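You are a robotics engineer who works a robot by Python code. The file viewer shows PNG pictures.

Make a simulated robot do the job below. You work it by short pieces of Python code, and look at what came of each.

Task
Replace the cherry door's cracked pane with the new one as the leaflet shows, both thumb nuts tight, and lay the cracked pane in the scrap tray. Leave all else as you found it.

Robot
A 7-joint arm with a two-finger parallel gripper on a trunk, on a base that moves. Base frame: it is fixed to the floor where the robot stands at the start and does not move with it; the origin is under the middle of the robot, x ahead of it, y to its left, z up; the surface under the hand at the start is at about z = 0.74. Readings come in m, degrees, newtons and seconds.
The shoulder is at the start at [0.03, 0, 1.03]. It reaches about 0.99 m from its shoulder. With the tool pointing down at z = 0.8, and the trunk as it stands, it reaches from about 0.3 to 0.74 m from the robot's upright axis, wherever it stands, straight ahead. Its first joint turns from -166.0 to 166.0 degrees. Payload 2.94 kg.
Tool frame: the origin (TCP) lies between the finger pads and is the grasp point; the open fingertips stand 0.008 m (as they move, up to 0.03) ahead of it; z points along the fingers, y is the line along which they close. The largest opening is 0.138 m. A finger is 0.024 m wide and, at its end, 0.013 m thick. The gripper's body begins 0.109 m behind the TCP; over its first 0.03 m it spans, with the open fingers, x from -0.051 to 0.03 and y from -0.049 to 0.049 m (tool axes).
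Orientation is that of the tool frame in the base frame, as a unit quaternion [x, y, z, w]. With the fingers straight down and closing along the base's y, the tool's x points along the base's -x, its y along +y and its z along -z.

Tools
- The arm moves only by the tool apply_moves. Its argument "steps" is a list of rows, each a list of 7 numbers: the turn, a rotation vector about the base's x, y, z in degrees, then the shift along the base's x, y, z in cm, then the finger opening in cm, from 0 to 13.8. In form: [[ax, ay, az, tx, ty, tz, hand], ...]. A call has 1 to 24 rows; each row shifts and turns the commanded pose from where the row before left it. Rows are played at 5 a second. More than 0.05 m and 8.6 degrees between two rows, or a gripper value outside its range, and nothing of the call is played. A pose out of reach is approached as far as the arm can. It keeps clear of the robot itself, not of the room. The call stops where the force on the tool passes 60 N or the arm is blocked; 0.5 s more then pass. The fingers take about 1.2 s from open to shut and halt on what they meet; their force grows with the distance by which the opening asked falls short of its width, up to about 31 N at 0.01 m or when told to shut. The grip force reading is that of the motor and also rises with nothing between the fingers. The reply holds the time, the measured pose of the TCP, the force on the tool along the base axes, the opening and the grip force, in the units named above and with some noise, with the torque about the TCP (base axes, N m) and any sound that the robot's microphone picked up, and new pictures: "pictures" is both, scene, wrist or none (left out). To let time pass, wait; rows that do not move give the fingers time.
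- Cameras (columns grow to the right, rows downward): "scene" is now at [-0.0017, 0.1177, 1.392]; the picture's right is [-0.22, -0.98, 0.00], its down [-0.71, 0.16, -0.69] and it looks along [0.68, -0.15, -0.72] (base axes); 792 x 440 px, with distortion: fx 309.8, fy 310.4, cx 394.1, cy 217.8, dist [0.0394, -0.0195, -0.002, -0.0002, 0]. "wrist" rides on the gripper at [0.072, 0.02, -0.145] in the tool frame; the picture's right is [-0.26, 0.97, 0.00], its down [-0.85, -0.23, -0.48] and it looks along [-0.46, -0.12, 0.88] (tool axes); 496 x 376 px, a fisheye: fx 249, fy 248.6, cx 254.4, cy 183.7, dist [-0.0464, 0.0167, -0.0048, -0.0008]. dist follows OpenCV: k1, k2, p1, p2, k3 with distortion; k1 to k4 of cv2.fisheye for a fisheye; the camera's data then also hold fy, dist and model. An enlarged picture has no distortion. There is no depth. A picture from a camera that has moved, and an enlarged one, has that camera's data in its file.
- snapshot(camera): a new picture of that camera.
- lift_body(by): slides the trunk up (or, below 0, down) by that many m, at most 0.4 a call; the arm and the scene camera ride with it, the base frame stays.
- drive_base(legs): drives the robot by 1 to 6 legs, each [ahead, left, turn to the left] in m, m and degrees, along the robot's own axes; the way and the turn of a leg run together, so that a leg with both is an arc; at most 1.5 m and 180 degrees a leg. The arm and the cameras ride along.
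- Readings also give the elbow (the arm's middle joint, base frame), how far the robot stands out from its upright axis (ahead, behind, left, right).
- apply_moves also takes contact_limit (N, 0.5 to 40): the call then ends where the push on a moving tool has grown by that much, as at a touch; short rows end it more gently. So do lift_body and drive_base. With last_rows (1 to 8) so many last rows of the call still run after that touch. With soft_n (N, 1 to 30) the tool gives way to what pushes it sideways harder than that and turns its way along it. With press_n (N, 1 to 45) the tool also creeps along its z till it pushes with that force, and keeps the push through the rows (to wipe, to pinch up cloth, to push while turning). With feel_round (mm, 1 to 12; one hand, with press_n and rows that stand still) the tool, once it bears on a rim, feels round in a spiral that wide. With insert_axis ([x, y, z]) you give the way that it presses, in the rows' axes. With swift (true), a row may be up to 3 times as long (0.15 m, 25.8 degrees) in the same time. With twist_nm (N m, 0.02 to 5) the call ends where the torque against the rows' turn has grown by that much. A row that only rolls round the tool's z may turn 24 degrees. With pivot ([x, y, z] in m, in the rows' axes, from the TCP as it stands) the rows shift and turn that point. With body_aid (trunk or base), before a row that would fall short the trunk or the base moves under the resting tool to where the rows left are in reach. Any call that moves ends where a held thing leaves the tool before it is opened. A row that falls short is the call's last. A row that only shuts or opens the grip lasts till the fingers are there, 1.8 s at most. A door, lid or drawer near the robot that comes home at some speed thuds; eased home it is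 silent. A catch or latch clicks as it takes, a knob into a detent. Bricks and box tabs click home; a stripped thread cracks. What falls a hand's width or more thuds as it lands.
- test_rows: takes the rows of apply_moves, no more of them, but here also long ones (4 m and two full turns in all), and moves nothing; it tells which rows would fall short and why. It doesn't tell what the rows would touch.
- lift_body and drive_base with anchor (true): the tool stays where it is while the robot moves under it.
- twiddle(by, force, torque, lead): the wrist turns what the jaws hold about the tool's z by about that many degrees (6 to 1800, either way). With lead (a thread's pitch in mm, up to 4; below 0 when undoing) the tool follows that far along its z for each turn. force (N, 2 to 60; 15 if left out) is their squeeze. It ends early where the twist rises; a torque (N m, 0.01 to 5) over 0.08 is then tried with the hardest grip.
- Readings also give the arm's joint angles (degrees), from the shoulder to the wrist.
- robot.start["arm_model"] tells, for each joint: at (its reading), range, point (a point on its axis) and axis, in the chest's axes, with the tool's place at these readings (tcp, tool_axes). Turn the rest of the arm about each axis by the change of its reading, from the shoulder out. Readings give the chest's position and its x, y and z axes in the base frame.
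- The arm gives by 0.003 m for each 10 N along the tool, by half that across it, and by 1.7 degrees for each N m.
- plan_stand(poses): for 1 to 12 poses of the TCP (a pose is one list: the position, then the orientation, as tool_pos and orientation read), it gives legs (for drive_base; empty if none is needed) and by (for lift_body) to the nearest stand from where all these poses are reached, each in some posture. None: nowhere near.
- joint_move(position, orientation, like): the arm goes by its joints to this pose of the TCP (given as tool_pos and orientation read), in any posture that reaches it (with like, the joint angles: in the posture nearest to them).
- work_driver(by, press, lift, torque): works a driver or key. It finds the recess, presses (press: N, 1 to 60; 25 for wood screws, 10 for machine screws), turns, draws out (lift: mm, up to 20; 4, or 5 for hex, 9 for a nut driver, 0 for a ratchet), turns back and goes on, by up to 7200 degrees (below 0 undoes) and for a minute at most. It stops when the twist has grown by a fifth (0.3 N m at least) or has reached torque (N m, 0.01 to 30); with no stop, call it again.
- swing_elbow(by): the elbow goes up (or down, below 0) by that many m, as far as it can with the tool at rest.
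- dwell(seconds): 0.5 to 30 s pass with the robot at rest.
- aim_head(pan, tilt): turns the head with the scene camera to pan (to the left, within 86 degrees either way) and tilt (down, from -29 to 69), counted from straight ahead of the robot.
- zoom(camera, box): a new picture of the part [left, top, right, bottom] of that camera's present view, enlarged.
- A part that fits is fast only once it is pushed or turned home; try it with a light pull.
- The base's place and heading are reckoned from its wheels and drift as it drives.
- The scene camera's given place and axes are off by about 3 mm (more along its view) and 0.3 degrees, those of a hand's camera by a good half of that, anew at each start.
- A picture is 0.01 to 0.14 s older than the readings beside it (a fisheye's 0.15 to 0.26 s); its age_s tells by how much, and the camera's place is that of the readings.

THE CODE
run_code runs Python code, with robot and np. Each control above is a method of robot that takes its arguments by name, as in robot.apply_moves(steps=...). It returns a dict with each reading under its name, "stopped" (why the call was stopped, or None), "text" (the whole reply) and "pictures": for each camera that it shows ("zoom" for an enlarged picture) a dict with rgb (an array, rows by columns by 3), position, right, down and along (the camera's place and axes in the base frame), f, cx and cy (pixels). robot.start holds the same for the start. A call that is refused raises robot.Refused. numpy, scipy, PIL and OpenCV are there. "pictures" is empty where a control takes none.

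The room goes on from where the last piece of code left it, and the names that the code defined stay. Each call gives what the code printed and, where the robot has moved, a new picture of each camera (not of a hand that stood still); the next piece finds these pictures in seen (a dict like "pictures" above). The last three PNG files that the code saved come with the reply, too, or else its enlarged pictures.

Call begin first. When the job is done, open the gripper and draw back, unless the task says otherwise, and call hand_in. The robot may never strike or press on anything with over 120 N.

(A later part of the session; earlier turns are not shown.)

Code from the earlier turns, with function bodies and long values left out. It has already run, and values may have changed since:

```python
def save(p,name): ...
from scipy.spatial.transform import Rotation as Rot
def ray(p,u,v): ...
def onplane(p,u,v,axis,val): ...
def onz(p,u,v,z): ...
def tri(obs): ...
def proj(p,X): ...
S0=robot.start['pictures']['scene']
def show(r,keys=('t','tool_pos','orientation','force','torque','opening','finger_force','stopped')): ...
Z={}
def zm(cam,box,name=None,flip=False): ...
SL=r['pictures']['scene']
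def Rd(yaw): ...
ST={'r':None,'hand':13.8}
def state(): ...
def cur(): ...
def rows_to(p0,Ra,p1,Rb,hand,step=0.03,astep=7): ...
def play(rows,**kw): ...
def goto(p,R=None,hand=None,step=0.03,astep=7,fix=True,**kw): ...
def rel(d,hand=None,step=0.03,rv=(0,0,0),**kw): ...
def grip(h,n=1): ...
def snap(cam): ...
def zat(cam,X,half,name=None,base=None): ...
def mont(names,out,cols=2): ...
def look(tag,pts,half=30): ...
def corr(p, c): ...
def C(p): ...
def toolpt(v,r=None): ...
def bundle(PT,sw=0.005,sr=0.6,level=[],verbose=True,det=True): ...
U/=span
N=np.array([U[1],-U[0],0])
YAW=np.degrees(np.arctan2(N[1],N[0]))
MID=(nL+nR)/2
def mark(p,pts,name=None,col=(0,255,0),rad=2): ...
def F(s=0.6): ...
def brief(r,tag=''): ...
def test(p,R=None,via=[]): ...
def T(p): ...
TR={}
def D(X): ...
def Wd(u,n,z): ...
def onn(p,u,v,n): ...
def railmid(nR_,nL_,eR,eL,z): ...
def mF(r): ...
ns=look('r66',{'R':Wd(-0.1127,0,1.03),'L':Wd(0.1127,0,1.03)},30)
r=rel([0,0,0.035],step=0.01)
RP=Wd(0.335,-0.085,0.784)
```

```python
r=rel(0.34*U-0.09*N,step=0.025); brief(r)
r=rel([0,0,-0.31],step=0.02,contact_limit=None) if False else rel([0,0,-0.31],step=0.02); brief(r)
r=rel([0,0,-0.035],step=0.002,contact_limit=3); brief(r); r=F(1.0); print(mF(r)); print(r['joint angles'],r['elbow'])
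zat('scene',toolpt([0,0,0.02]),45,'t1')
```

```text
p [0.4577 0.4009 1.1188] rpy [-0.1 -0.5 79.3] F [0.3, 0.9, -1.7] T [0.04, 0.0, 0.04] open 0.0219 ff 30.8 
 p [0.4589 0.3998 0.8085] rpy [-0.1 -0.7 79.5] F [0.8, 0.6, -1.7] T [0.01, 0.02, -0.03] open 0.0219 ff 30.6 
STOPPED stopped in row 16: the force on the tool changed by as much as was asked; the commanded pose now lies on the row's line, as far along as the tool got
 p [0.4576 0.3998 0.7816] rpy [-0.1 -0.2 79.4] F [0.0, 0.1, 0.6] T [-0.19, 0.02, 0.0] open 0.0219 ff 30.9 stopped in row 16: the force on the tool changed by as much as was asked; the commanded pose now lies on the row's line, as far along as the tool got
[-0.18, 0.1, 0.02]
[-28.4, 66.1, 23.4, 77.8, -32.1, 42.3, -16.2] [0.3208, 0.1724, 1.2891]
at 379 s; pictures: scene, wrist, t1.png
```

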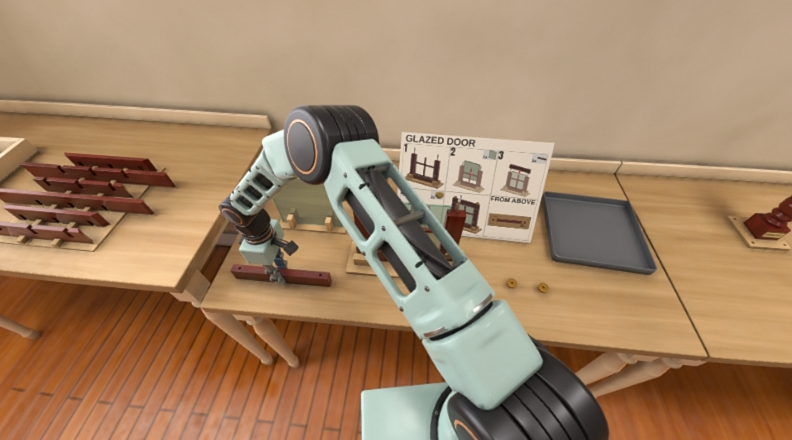

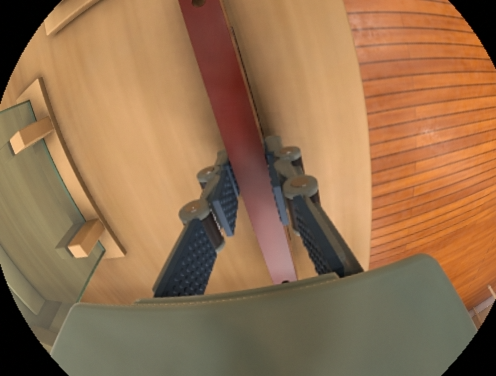

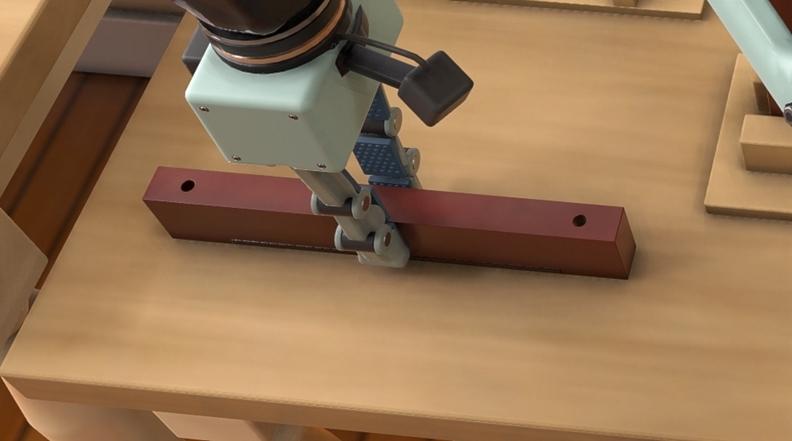

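```python
RAILP=cur()
grip(2.7); grip(5.0); brief(F())
ns=look('rp',{'R':toolpt([0.1127,0,-0.002]),'L':toolpt([-0.1127,0,-0.002])},25); mont(ns,'m.png')
r=rel([0,0,0.06],step=0.01); brief(r)
r=rel([0,0,0.28],step=0.03); brief(r)
r=goto(Wd(0,0,1.10),Rd(YAW+90),hand=4.0); brief(r)
ns=look('p0',{'R':Wd(-0.10,0,0.98),'L':Wd(0.10,0,0.98),'M':Wd(0,0,0.98)},22); mont(ns,'m2.png',3)
zat('scene',Wd(0,0,0.98),40,'t1')
```

```text
p [0.4576 0.3998 0.7816] rpy [ 0.  -0.3 79.3] F [-0.2, 0.2, -1.0] T [-0.02, -0.03, 0.01] open 0.0505 ff 0.0 
 p [0.4555 0.3995 0.8418] rpy [ 0.  -0.3 79.3] F [0.1, -0.7, -0.3] T [-0.03, 0.0, -0.01] open 0.0505 ff 0.1 
 p [0.4576 0.4009 1.1206] rpy [-0.  -0.6 79.4] F [0.0, 0.4, -0.5] T [-0.02, 0.02, -0.03] open 0.0505 ff 0.0 
 p [0.4829 0.0479 1.1019] rpy [-0.3  0.5 79.4] F [-0.2, -0.7, -0.8] T [-0.03, 0.01, -0.02] open 0.0404 ff 0.0
at 389 s; pictures: scene, wrist, m.png, m2.png, t1.png
```

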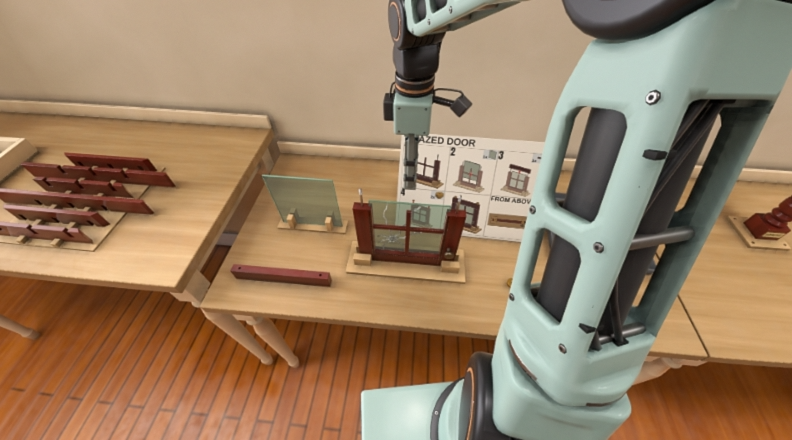

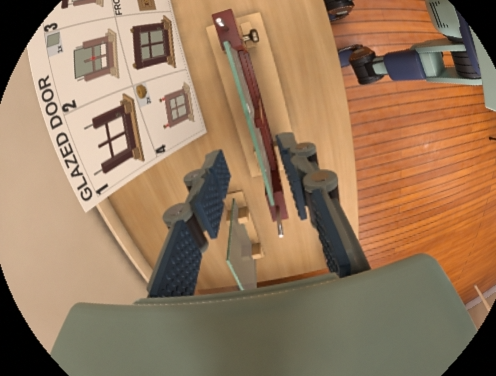

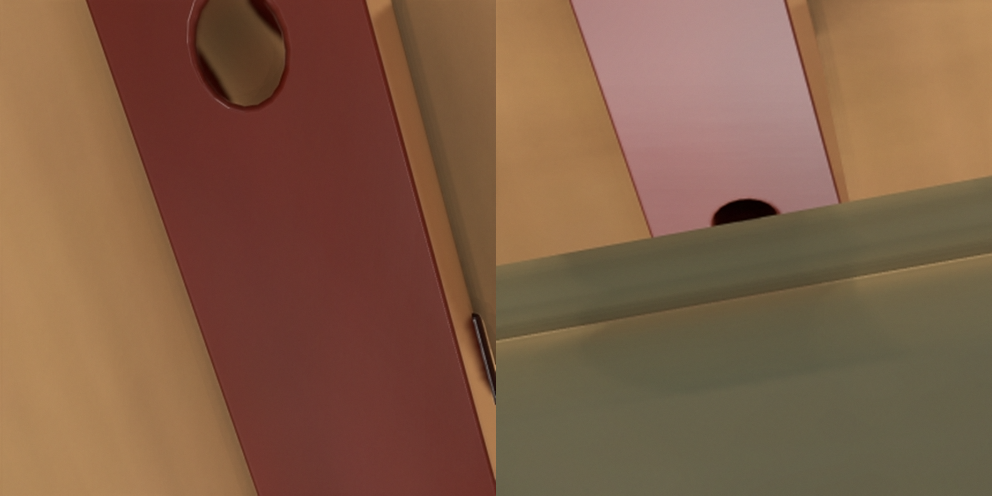

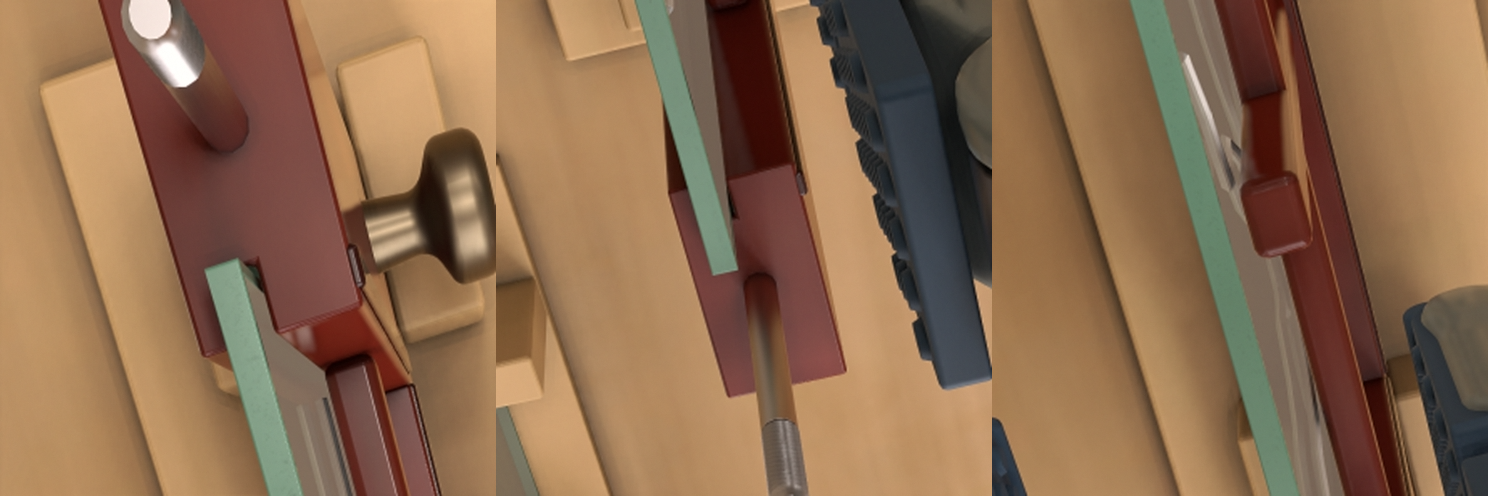

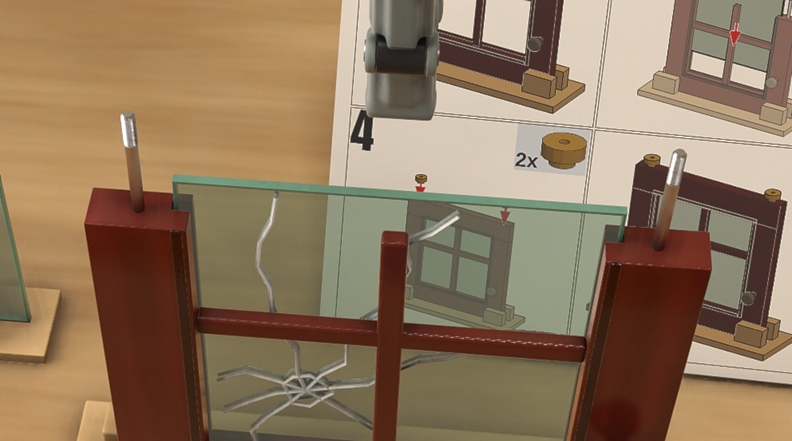

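```python
Z['pt']=Z['t1']
for k,a,n,b in (('TRback',(626,207),'p0R',(206,268)),('TRfront',(626,213),'p0R',(239,259)),('TLback',(174,175),'p0L',(216,275)),('TLfront',(173,181),'p0L',(242,271)),
   ('stileR in front',(605,262),'p0R',(360,303)),('stileL out front',(85,222),'p0L',(350,372)),('stileL out back',(93,188),'p0L',(232,397)),('studR',(680,153),'p0R',(150,18)),('bar top',(395,238),'p0M',(285,216))):
    X,e=tri([(C('pt'),*a),(C(n),*b)]); print(k,D(X)*1000,e)
for k,n,b in (('groove R front bottom','p0R',(258,258)),('groove R front mouth','p0R',(278,331)),('stile R back in','p0R',(203,356)),('stile R front in','p0R',(360,303)),('stud R','p0R',(223,127)),
  ('stile L back in','p0L',(173,193)),('stile L front in','p0L',(297,166)),('groove L front mouth','p0L',(233,181)),('groove L front bottom','p0L',(242,217)),('bar1','p0M',(249,184)),('bar2','p0M',(303,171)),('bar3','p0M',(319,247)),('bar4','p0M',(266,258))):
    print(k,D(onz(C(n),*b,0.975))*1000)
```

```text
TRback [-97.0388   4.6427 993.3725] [0.2, 0.2]
TRfront [-96.81     0.48   994.1392] [0.25, 0.25]
TLback [ 97.097    4.1327 993.621 ] [0.38, 0.38]
TLfront [ 96.8441  -0.1745 994.4693] [0.41, 0.41]
stileR in front [-90.5171 -11.5104 975.4057] [0.03, 0.03]
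stileL out front [134.322  -12.2095 976.5543] [0.24, 0.24]
stileL out back [135.0088   9.2875 975.3452] [0.03, 0.03]
studR [-112.581    -0.6465 1033.2994] [0.67, 0.67]
bar top [  0.1145  -5.9078 974.5543] [0.39, 0.39]
groove R front bottom [-98.5981  -0.2811 975.    ]
groove R front mouth [-90.3496  -0.3277 975.    ]
stile R back in [-90.2482   9.9942 975.    ]
stile R front in [-90.529  -11.4952 975.    ]
stud R [-112.7411   -0.3081  975.    ]
stile L back in [ 91.4831   9.4342 975.    ]
stile L front in [ 91.6667 -11.9545 975.    ]
groove L front mouth [ 91.7734  -0.9146 975.    ]
groove L front bottom [ 99.0341  -0.8091 975.    ]
bar1 [ -5.4403  -1.9392 975.    ]
bar2 [ -5.2316  -9.9896 975.    ]
bar3 [  6.1079  -9.5395 975.    ]
bar4 [  5.685   -1.5547 975.    ]
at 389 s; pictures: none, as the robot has not moved
```

```python
r=goto(Wd(0,0.0025,1.04),Rd(YAW+90),hand=2.0,step=0.02)
r=goto(Wd(0,0.0025,1.007),Rd(YAW+90),step=0.004,contact_limit=3); brief(r)
ns=look('p1',{'R':Wd(-0.095,0.002,0.99),'L':Wd(0.095,0.002,0.99),'M':Wd(0,0,0.99)},22); mont(ns,'m2.png',3)
zat('scene',Wd(0,0,0.98),16,'t1')
```

```text
p [0.4861 0.0455 1.0066] rpy [-0.3  0.1 79.4] F [-0.4, -0.1, 0.0] T [0.01, 0.02, -0.03] open 0.0203 ff 0.0
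at 395 s; pictures: scene, wrist, m2.png, t1.png
```

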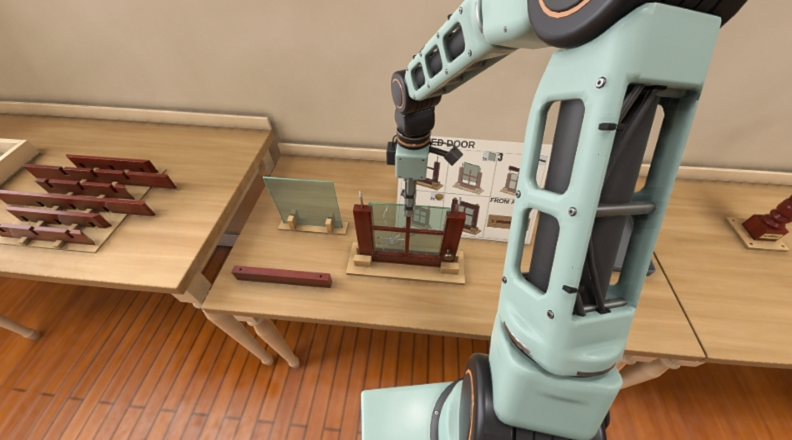

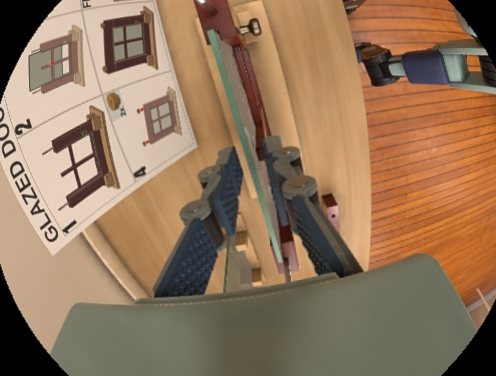

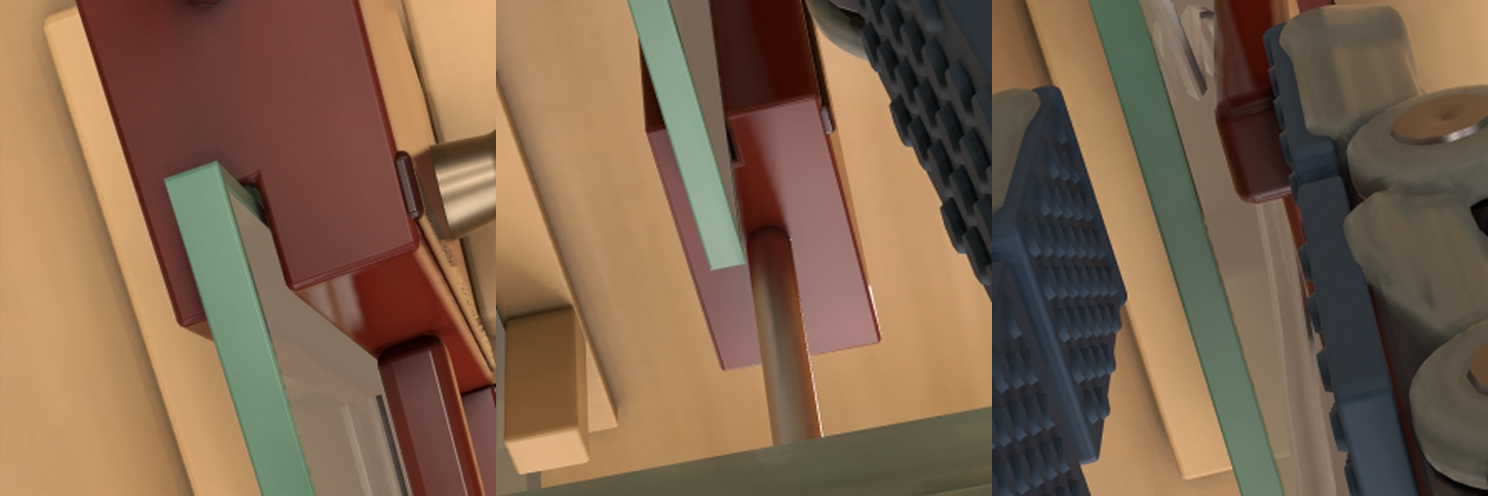

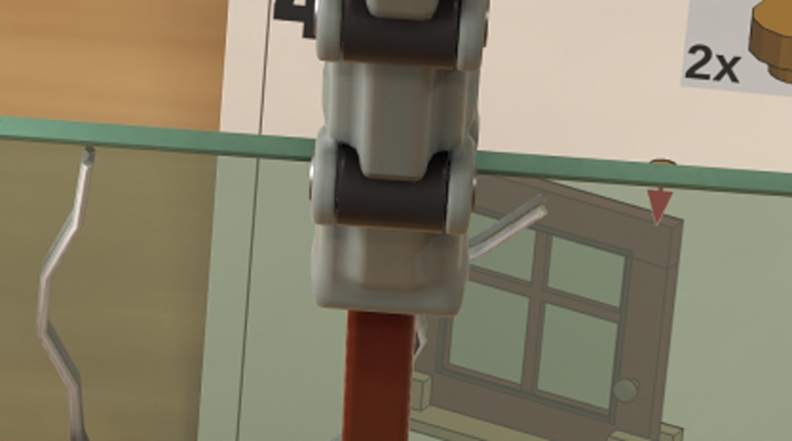

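```python
zt=1.0066-0.994
for n,u,v in (('p1R',165,180),('p1R',218,162),('p1L',215,269),('p1L',249,265)):
    print(n,onz(T(n),u,v,zt)*1000)
zt=1.0066-0.975
for n,u,v in (('p1R',261,171),('p1R',293,290),('p1R',180,325),('p1R',419,245),('p1L',150,132),('p1L',324,97),('p1L',233,117),('p1L',247,163)):
    print(n,onz(T(n),u,v,zt)*1000)
```

```text
p1R [95.3409 -2.5932 12.6   ]
p1R [95.3261  1.6575 12.6   ]
p1L [-98.1305  -2.4671  12.6   ]
p1L [-98.529    1.4798  12.6   ]
p1R [97.4807  2.7268 31.6   ]
p1R [88.814   2.5549 31.6   ]
p1R [88.9918 -7.8306 31.6   ]
p1R [89.0253 14.0619 31.6   ]
p1L [-92.9411  -7.929   31.6   ]
p1L [-93.0105  14.0356  31.6   ]
p1L [-93.241    2.5557  31.6   ]
p1L [-101.0427    2.6545   31.6   ]
at 395 s; pictures: none, as the robot has not moved
```

```python
r=rel(0.0006*N+0.0008*U); grip(0.9); brief(F(),'pre')
grip(0); r=F(1.0); brief(r,'grip'); print(mF(r))
PANE_HOME=cur()
ns=look('p2',{'R':Wd(-0.095,0.002,0.99),'L':Wd(0.095,0.002,0.99)},22)
r=rel([0,0,0.01],step=0.001,contact_limit=10); brief(r); r=F(1.0); print(mF(r))
ns+=look('p3',{'R':Wd(-0.095,0.002,0.99),'L':Wd(0.095,0.002,0.99)},22); mont(ns,'m.png')
zat('scene',Wd(0,0,0.96),45,'t1')
```

```text
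pre p [0.4854 0.0468 1.0067] rpy [-0.2  0.1 79. ] F [0.7, 0.6, 0.0] T [0.01, -0.02, -0.01] open 0.0087 ff 0.1 
grip p [0.4854 0.0468 1.0067] rpy [-0.1  0.1 79.1] F [0.4, -0.2, 1.4] T [0.04, 0.0, 0.11] open 0.0041 ff 28.8 
[-0.11, -0.2, 0.1]
 p [0.4862 0.047  1.016 ] rpy [-0.   0.2 79.1] F [-0.2, 0.3, -3.8] T [-0.05, 0.01, 0.04] open 0.0041 ff 28.8 
[-0.6, 0.19, -4.01]
at 403 s; pictures: scene, wrist, m.png, t1.png
```

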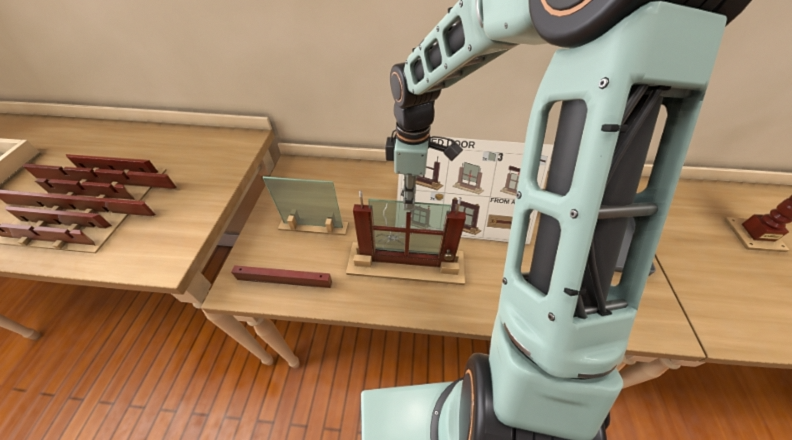

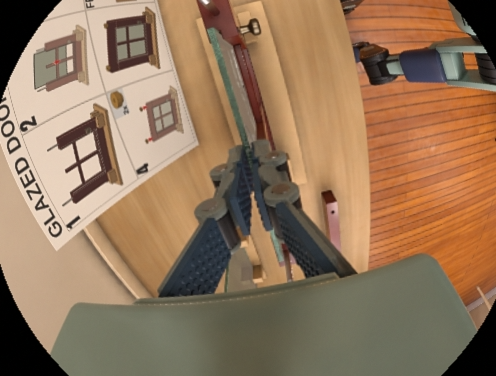

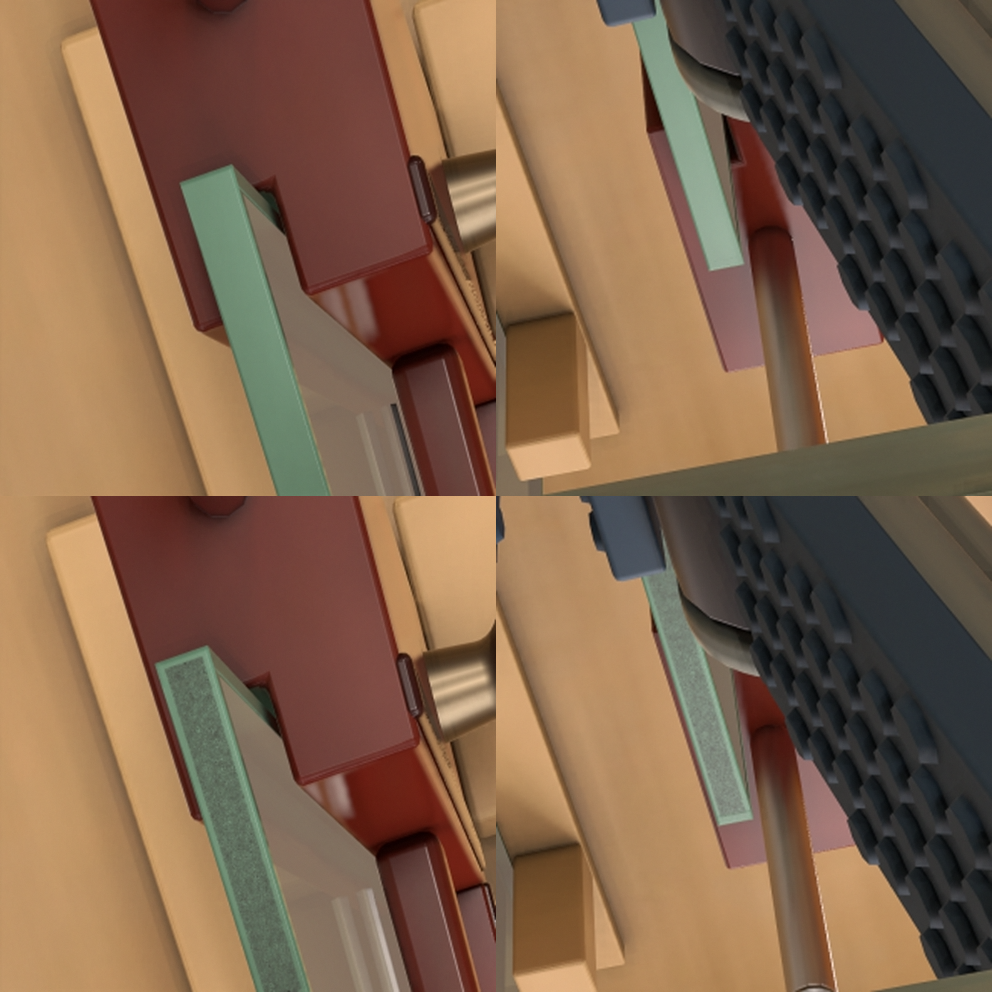

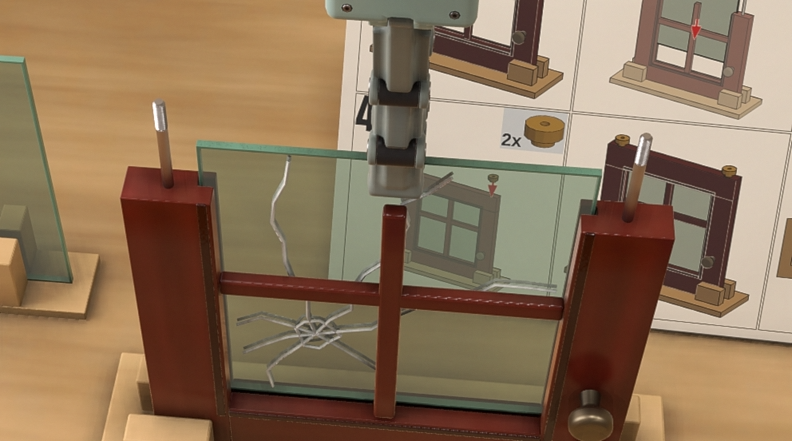

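```python
r=rel([0,0,0],rv=[0,0,0.2])
test(toolpt([0,0,-0.26]))
for k in range(4):
    r=rel([0,0,0.04],step=0.005,contact_limit=6); st=r['stopped']; r=F(0.8); brief(r); print(mF(r))
    if st: break
ns=look('p4',{'R':Wd(-0.095,0.002,0.975),'L':Wd(0.095,0.002,0.975)},16); mont(ns,'m.png')
zat('scene',Wd(0,0,1.05),60,'t1')
```

```text
every row is in reach
 p [0.4861 0.0469 1.0566] rpy [-0.2 -0.  79.1] F [-0.3, 0.6, -3.8] T [0.01, 0.04, 0.01] open 0.0041 ff 29.2 
[-0.17, -0.02, -3.84]
 p [0.4864 0.0462 1.0962] rpy [-0.2  0.1 79.1] F [0.1, -0.2, -3.8] T [-0.03, 0.0, -0.01] open 0.0041 ff 28.9 
[-0.17, 0.1, -3.92]
 p [0.4867 0.0457 1.1359] rpy [-0.2  0.1 79.1] F [0.5, 0.0, -3.8] T [0.02, 0.01, 0.02] open 0.0041 ff 28.7 
[-0.04, -0.26, -3.94]
 p [0.4864 0.0481 1.1755] rpy [-0.2  0.1 79.1] F [0.5, 0.5, -3.7] T [0.04, 0.03, -0.03] open 0.0041 ff 28.9 
[0.15, -0.07, -3.91]
at 415 s; pictures: scene, wrist, m.png, t1.png
```

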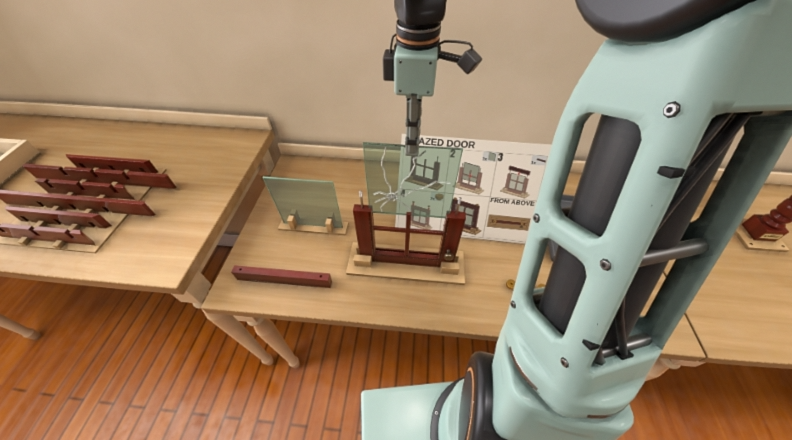

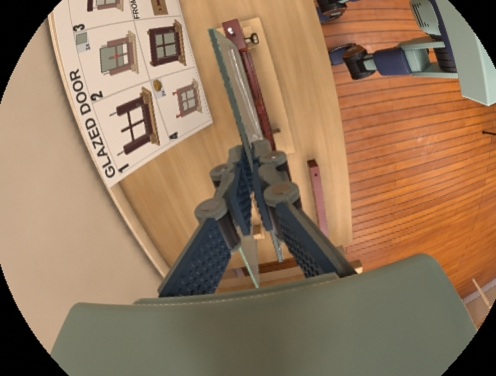

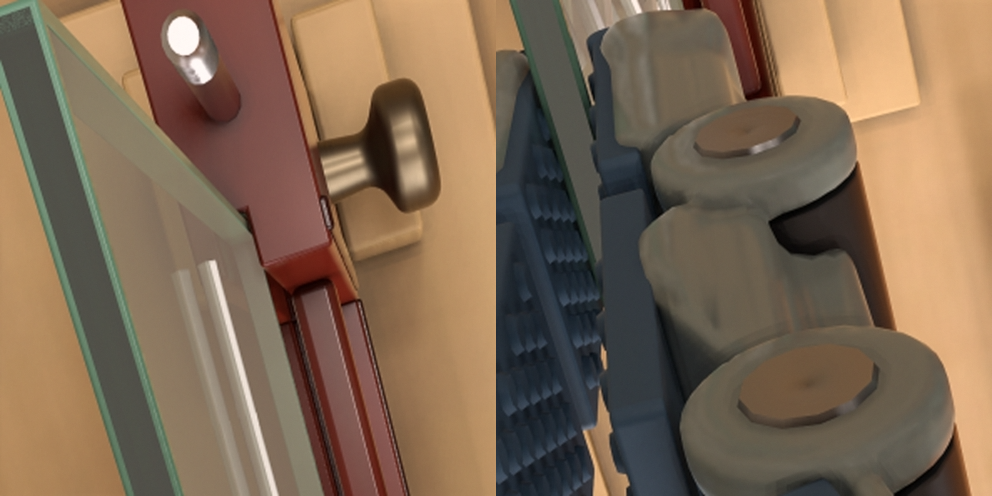

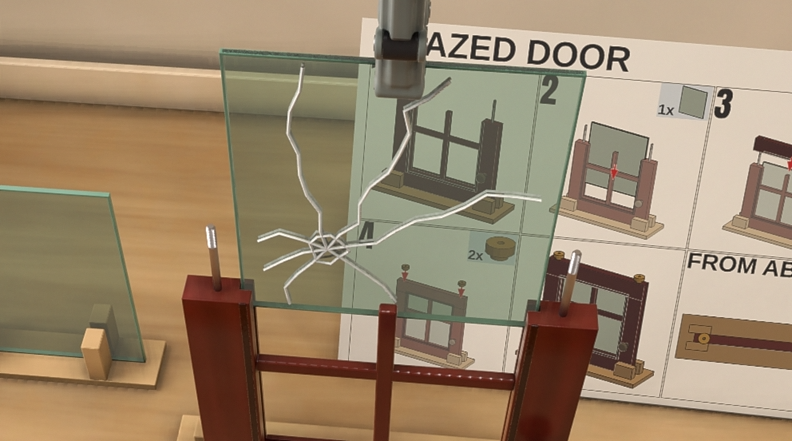

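```python
def mouths(tag):
    zat('scene',Wd(0.097,0.002,0.978),10,tag+'sL'); zat('scene',Wd(-0.097,0.002,0.978),10,tag+'sR')
    look(tag,{'R':Wd(-0.095,0.002,0.977)},12)
mouths('q0'); Q0=cur()
r=rel([0,0,0.014],step=0.002,contact_limit=6); r=F(0.8); brief(r); print(mF(r))
mouths('q1'); Q1=cur()
mont(['q0sL','q0sR','q1sL','q1sR'],'m.png'); mont(['q0R','q1R'],'m2.png')
zat('scene',Wd(0,0,1.08),60,'q1all')
```

```text
p [0.4866 0.0477 1.1901] rpy [-0.2  0.1 79.1] F [-0.4, -0.5, -3.1] T [-0.01, -0.01, -0.02] open 0.0041 ff 29.4 
[-0.04, 0.25, -3.84]
at 418 s; pictures: scene, wrist, m.png, m2.png, q1all.png
```

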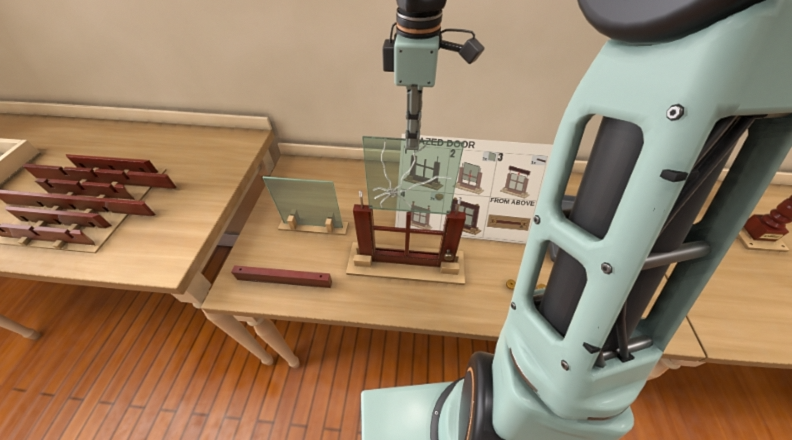

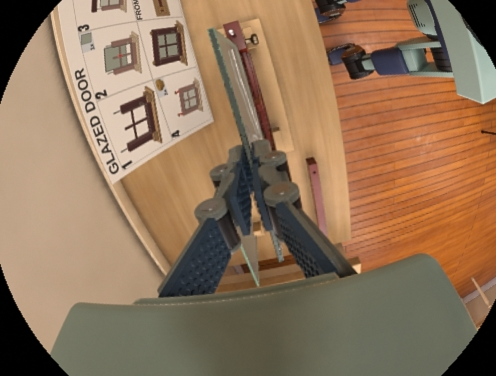

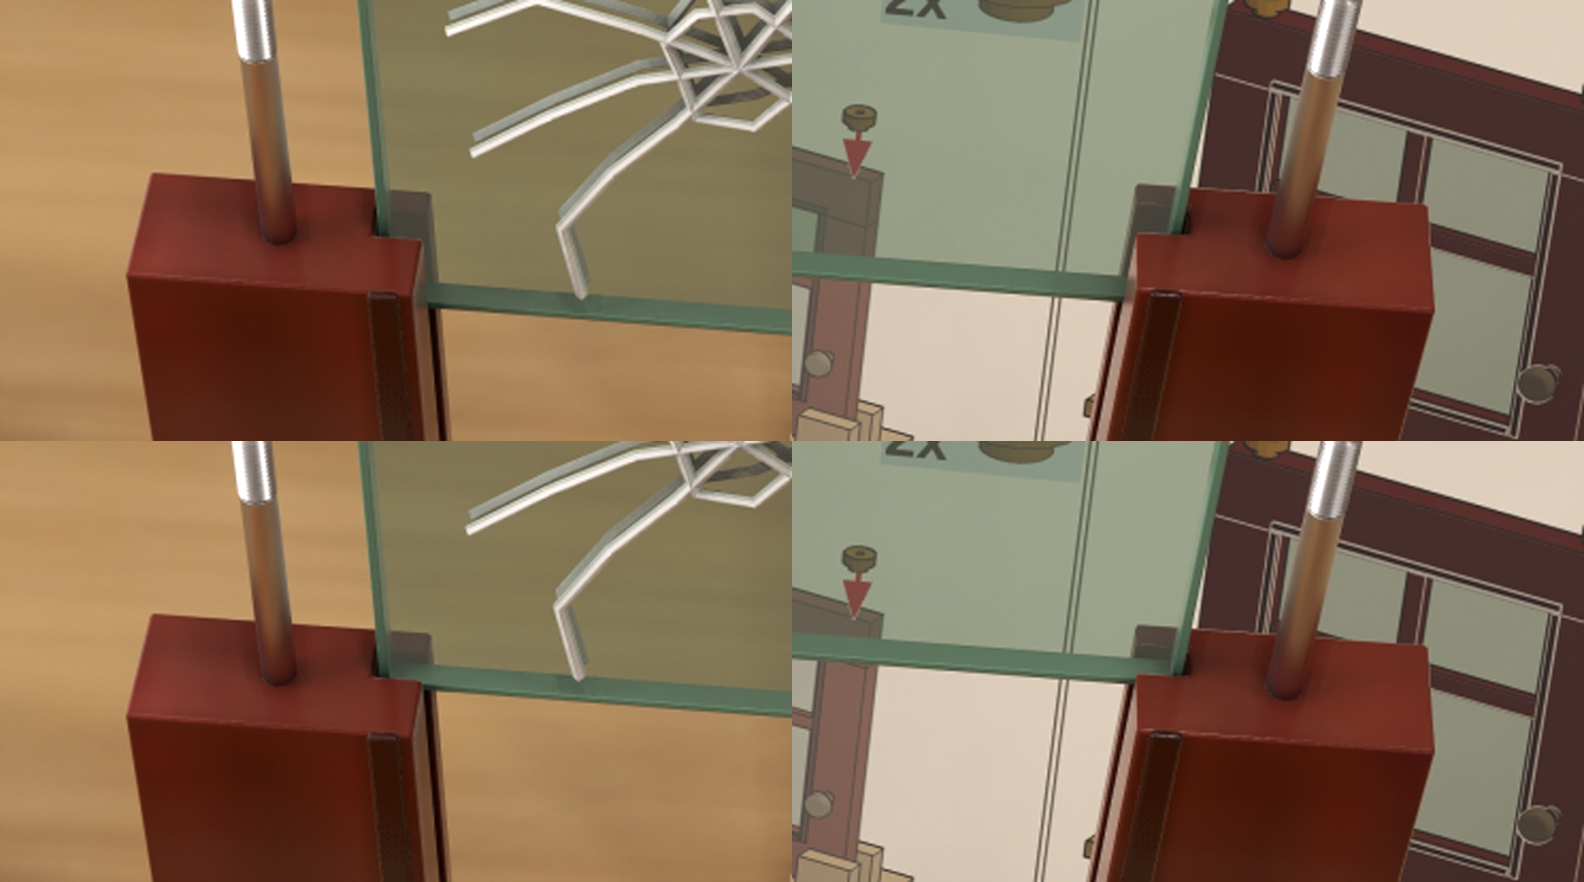

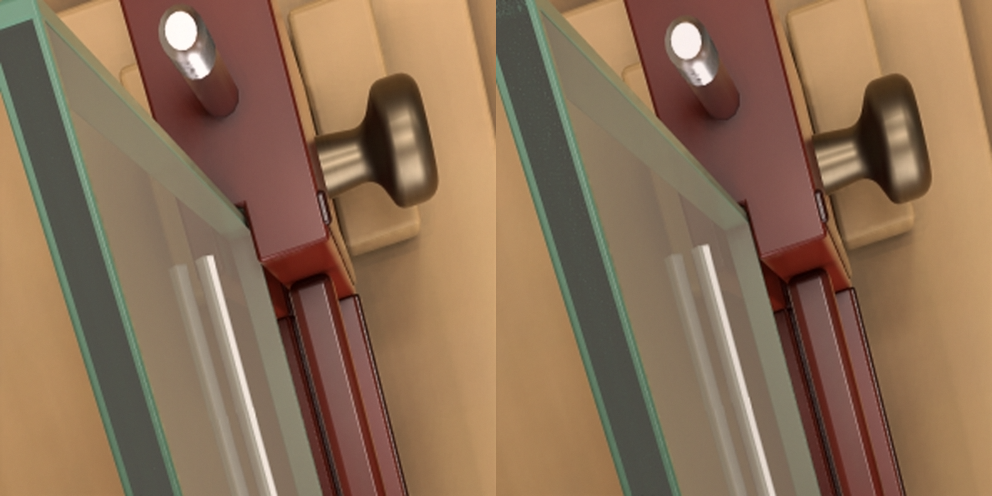

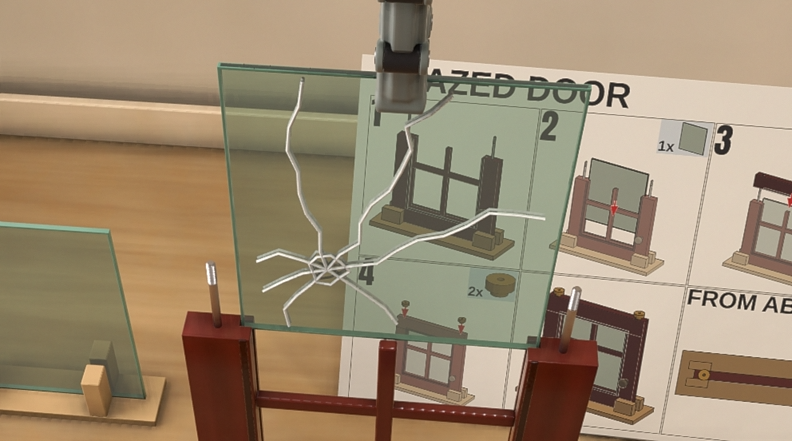

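```python
r=rel([0,0,0.008],step=0.002,contact_limit=6); r=F(0.8); brief(r)
mouths('q2'); Q2=cur()
mont(['q2sL','q2sR'],'m.png'); save(Z['q2R'],'m2.png')
r=rel([0,0,0.075],step=0.01); brief(r)
zat('scene',Wd(0.097,0.002,0.975),10,'gL'); zat('scene',Wd(-0.097,0.002,0.975),10,'gR'); mont(['gL','gR'],'m3.png')
TC=np.mean([TR[k] for k in TR],0); tv=(TR['BL']+TR['BR']-TR['FL']-TR['FR']); tv[2]=0; print(np.linalg.norm(tv)/2); tv/=np.linalg.norm(tv); tl=np.array([-tv[1],tv[0],0]); TYAW=np.degrees(np.arctan2(tv[1],tv[0])); print(TC,tv,TYAW)
LP=0.2155
def traypose(th,s,zb):
    # pane's bottom edge at s along the tray axis, height zb; tool tilted th from the vertical, wrist toward the robot
    B=np.array([TC[0],TC[1],zb])+s*tv
    R=Rot.from_rotvec(-np.radians(th)*tl)*Rd(TYAW+90)
    return B-R.apply([0,0,LP]),R
for th in (20,30,45,60): print(th,traypose(th,0.105,0.745)[0],traypose(th,0.105,0.745)[1].apply([0,0,1]))
v=[(np.array([0.42,-0.05,1.27]),None),(np.array([0.40,-0.40,1.25]),Rd(TYAW+90)),traypose(25,0.04,0.90),traypose(30,0.105,0.80),traypose(30,0.105,0.745)]
test(*traypose(55,0.105,0.745),via=v)
```

```text
p [0.4855 0.0472 1.1976] rpy [-0.2  0.1 79.1] F [0.8, -0.8, -3.8] T [0.0, -0.01, 0.01] open 0.0041 ff 28.7 
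 p [0.4858 0.0482 1.273 ] rpy [-0.2  0.1 79.1] F [0.1, 0.0, -4.2] T [-0.01, 0.02, 0.0] open 0.0041 ff 29.0 
0.2658168940638998
[ 0.5414 -0.5431  0.7628] [ 0.9628 -0.2702  0.    ] -15.673950362142122
20 [ 0.5716 -0.5516  0.9475] [ 0.3293 -0.0924 -0.9397]
30 [ 0.5388 -0.5424  0.9316] [ 0.4814 -0.1351 -0.866 ]
45 [ 0.4958 -0.5303  0.8974] [ 0.6808 -0.191  -0.7071]
60 [ 0.4628 -0.5211  0.8528] [ 0.8338 -0.234  -0.5   ]
every row is in reach
at 423 s; pictures: scene, wrist, gL.png, gR.png, m3.png
```

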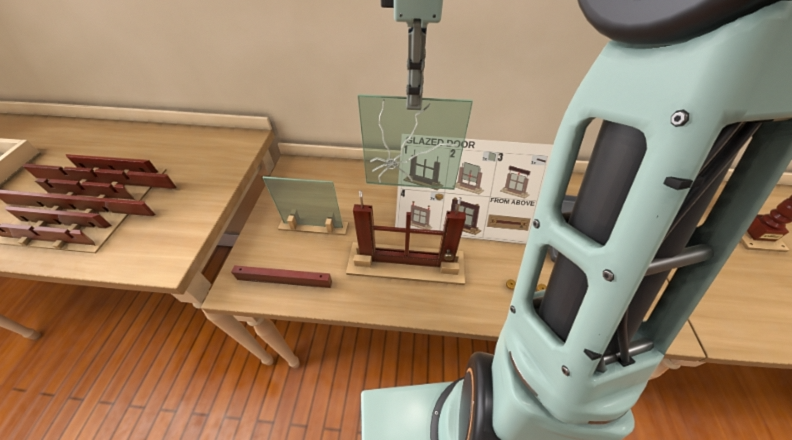

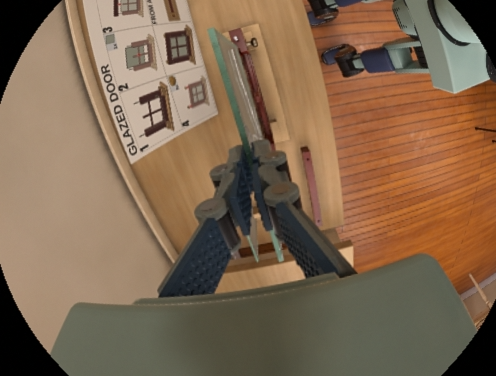

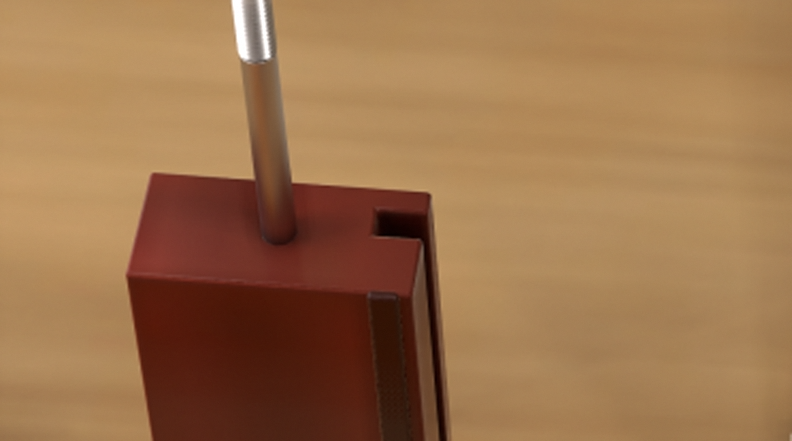

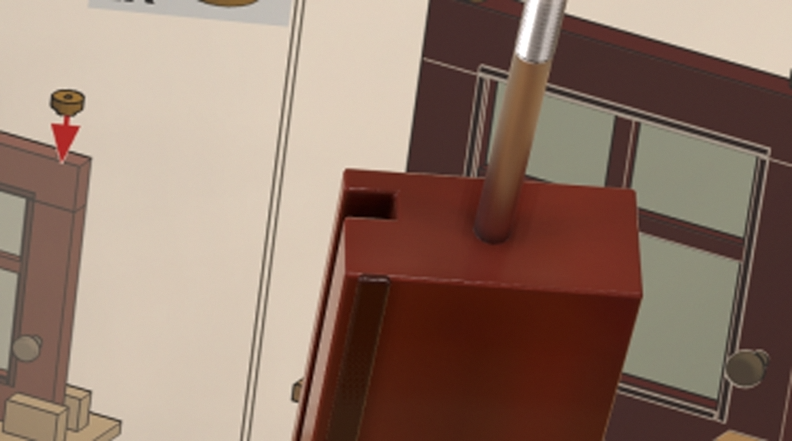

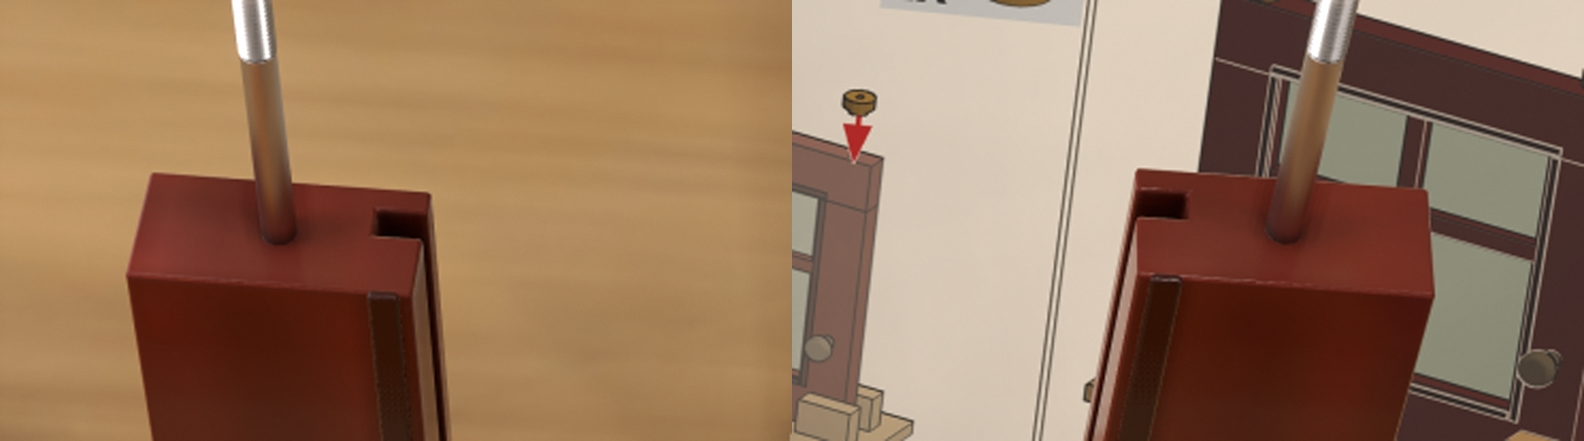

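```python
def smooth(p,R=None,hand=None,vmax=0.02,amax=3.0,**kw):
    p0,Ra=cur()
    if R is None: R=Ra
    if hand is None: hand=ST['hand']
    d=np.array(p)-p0; rv=(R*Ra.inv()).as_rotvec(degrees=True)
    n=int(min(24,max(3,np.ceil(1.5*np.linalg.norm(d)/vmax),np.ceil(1.5*np.linalg.norm(rv)/amax))))
    t=np.linspace(0,1,n+1); s=np.diff(3*t**2-2*t**3)
    return play([[*map(float,rv*k),*map(float,d*k*100),float(hand)] for k in s],**kw)
pv=traypose(0,-0.085,0.80); print(pv[0])
test(*pv,via=[(np.array([0.41,-0.22,1.27]),None),(np.array([0.42,-0.45,1.15]),Rd(TYAW+90))])
r=smooth([0.41,-0.22,1.27]); brief(r)
r=smooth([0.42,-0.45,1.15],Rd(TYAW+90)); brief(r)
r=smooth(*pv); brief(r); print(r['joint angles'],r['elbow'])
r=robot.aim_head(pan=-40,tilt=45)
```

```text
[ 0.4596 -0.5202  1.0155]
every row is in reach
 p [ 0.4112 -0.2212  1.2712] rpy [-0.1  0.4 79.1] F [0.0, 0.3, -4.2] T [0.03, -0.01, 0.03] open 0.0041 ff 29.2 
 p [ 0.4193 -0.4503  1.1502] rpy [ 0.1 -0.1 74.5] F [0.1, -1.0, -4.4] T [-0.02, -0.03, -0.02] open 0.0041 ff 28.7 
 p [ 0.4594 -0.5199  1.0158] rpy [ 0.1 -0.1 74.5] F [-0.6, 0.9, -4.7] T [0.0, -0.02, -0.03] open 0.0041 ff 28.9 
[53.4, 59.3, 7.7, 44.3, -6.7, 76.8, -122.4] [0.2289, -0.2606, 1.3336]
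at 436 s; pictures: scene, wrist
```

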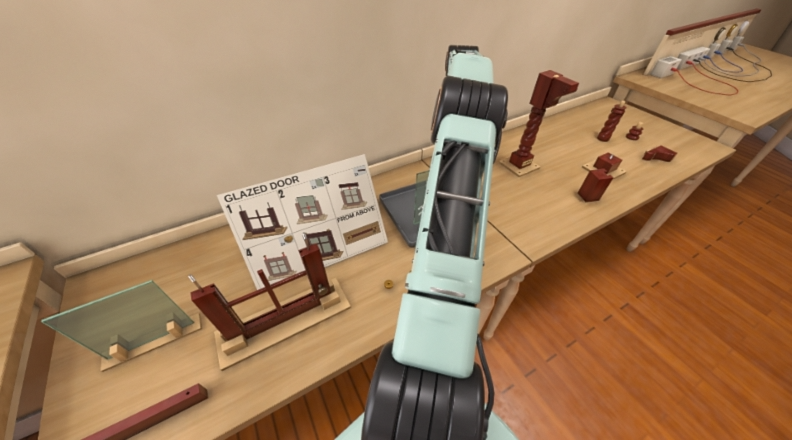

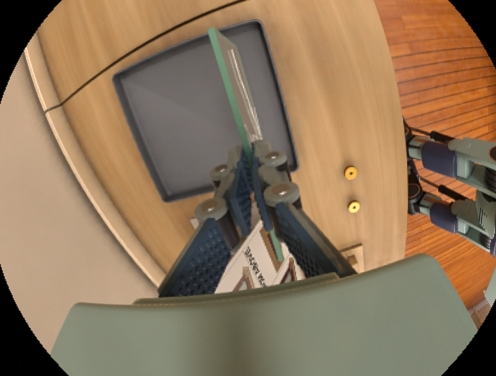

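```python
def tp(v): return toolpt(v)
ns=look('y0',{'B':tp([0.097,0,LP]),'T':tp([0.097,0,0.013])},14)
r=smooth(*traypose(14,0.0,0.79),amax=2); brief(r)
r=smooth(*traypose(28,0.10,0.78),amax=2); brief(r); r=F(1.0); print(mF(r),r['joint angles'])
ns+=look('y1',{'B':tp([0.097,0,LP]),'T':tp([0.097,0,0.013])},14); mont(ns,'m.png')
Z['y1z']=zat('wrist',tp([0.03,0,LP]),80,'y1z'); Z['y1z']['q']=Z['y1']['q']
```

```text
p [ 0.4908 -0.5299  0.9963] rpy [-13.9   0.   74.1] F [-0.1, -1.0, -4.4] T [0.02, 0.09, -0.04] open 0.0041 ff 29.1 
 p [ 0.5417 -0.5416  0.971 ] rpy [-28.    0.   74.3] F [-0.8, -0.2, -4.2] T [0.05, 0.21, 0.01] open 0.0041 ff 29.3 
[0.12, -0.24, -4.09] [62.4, 57.2, 18.9, 63.7, 2.7, 38.4, -131.1]
at 443 s; pictures: scene, wrist, m.png, y1z.png
```

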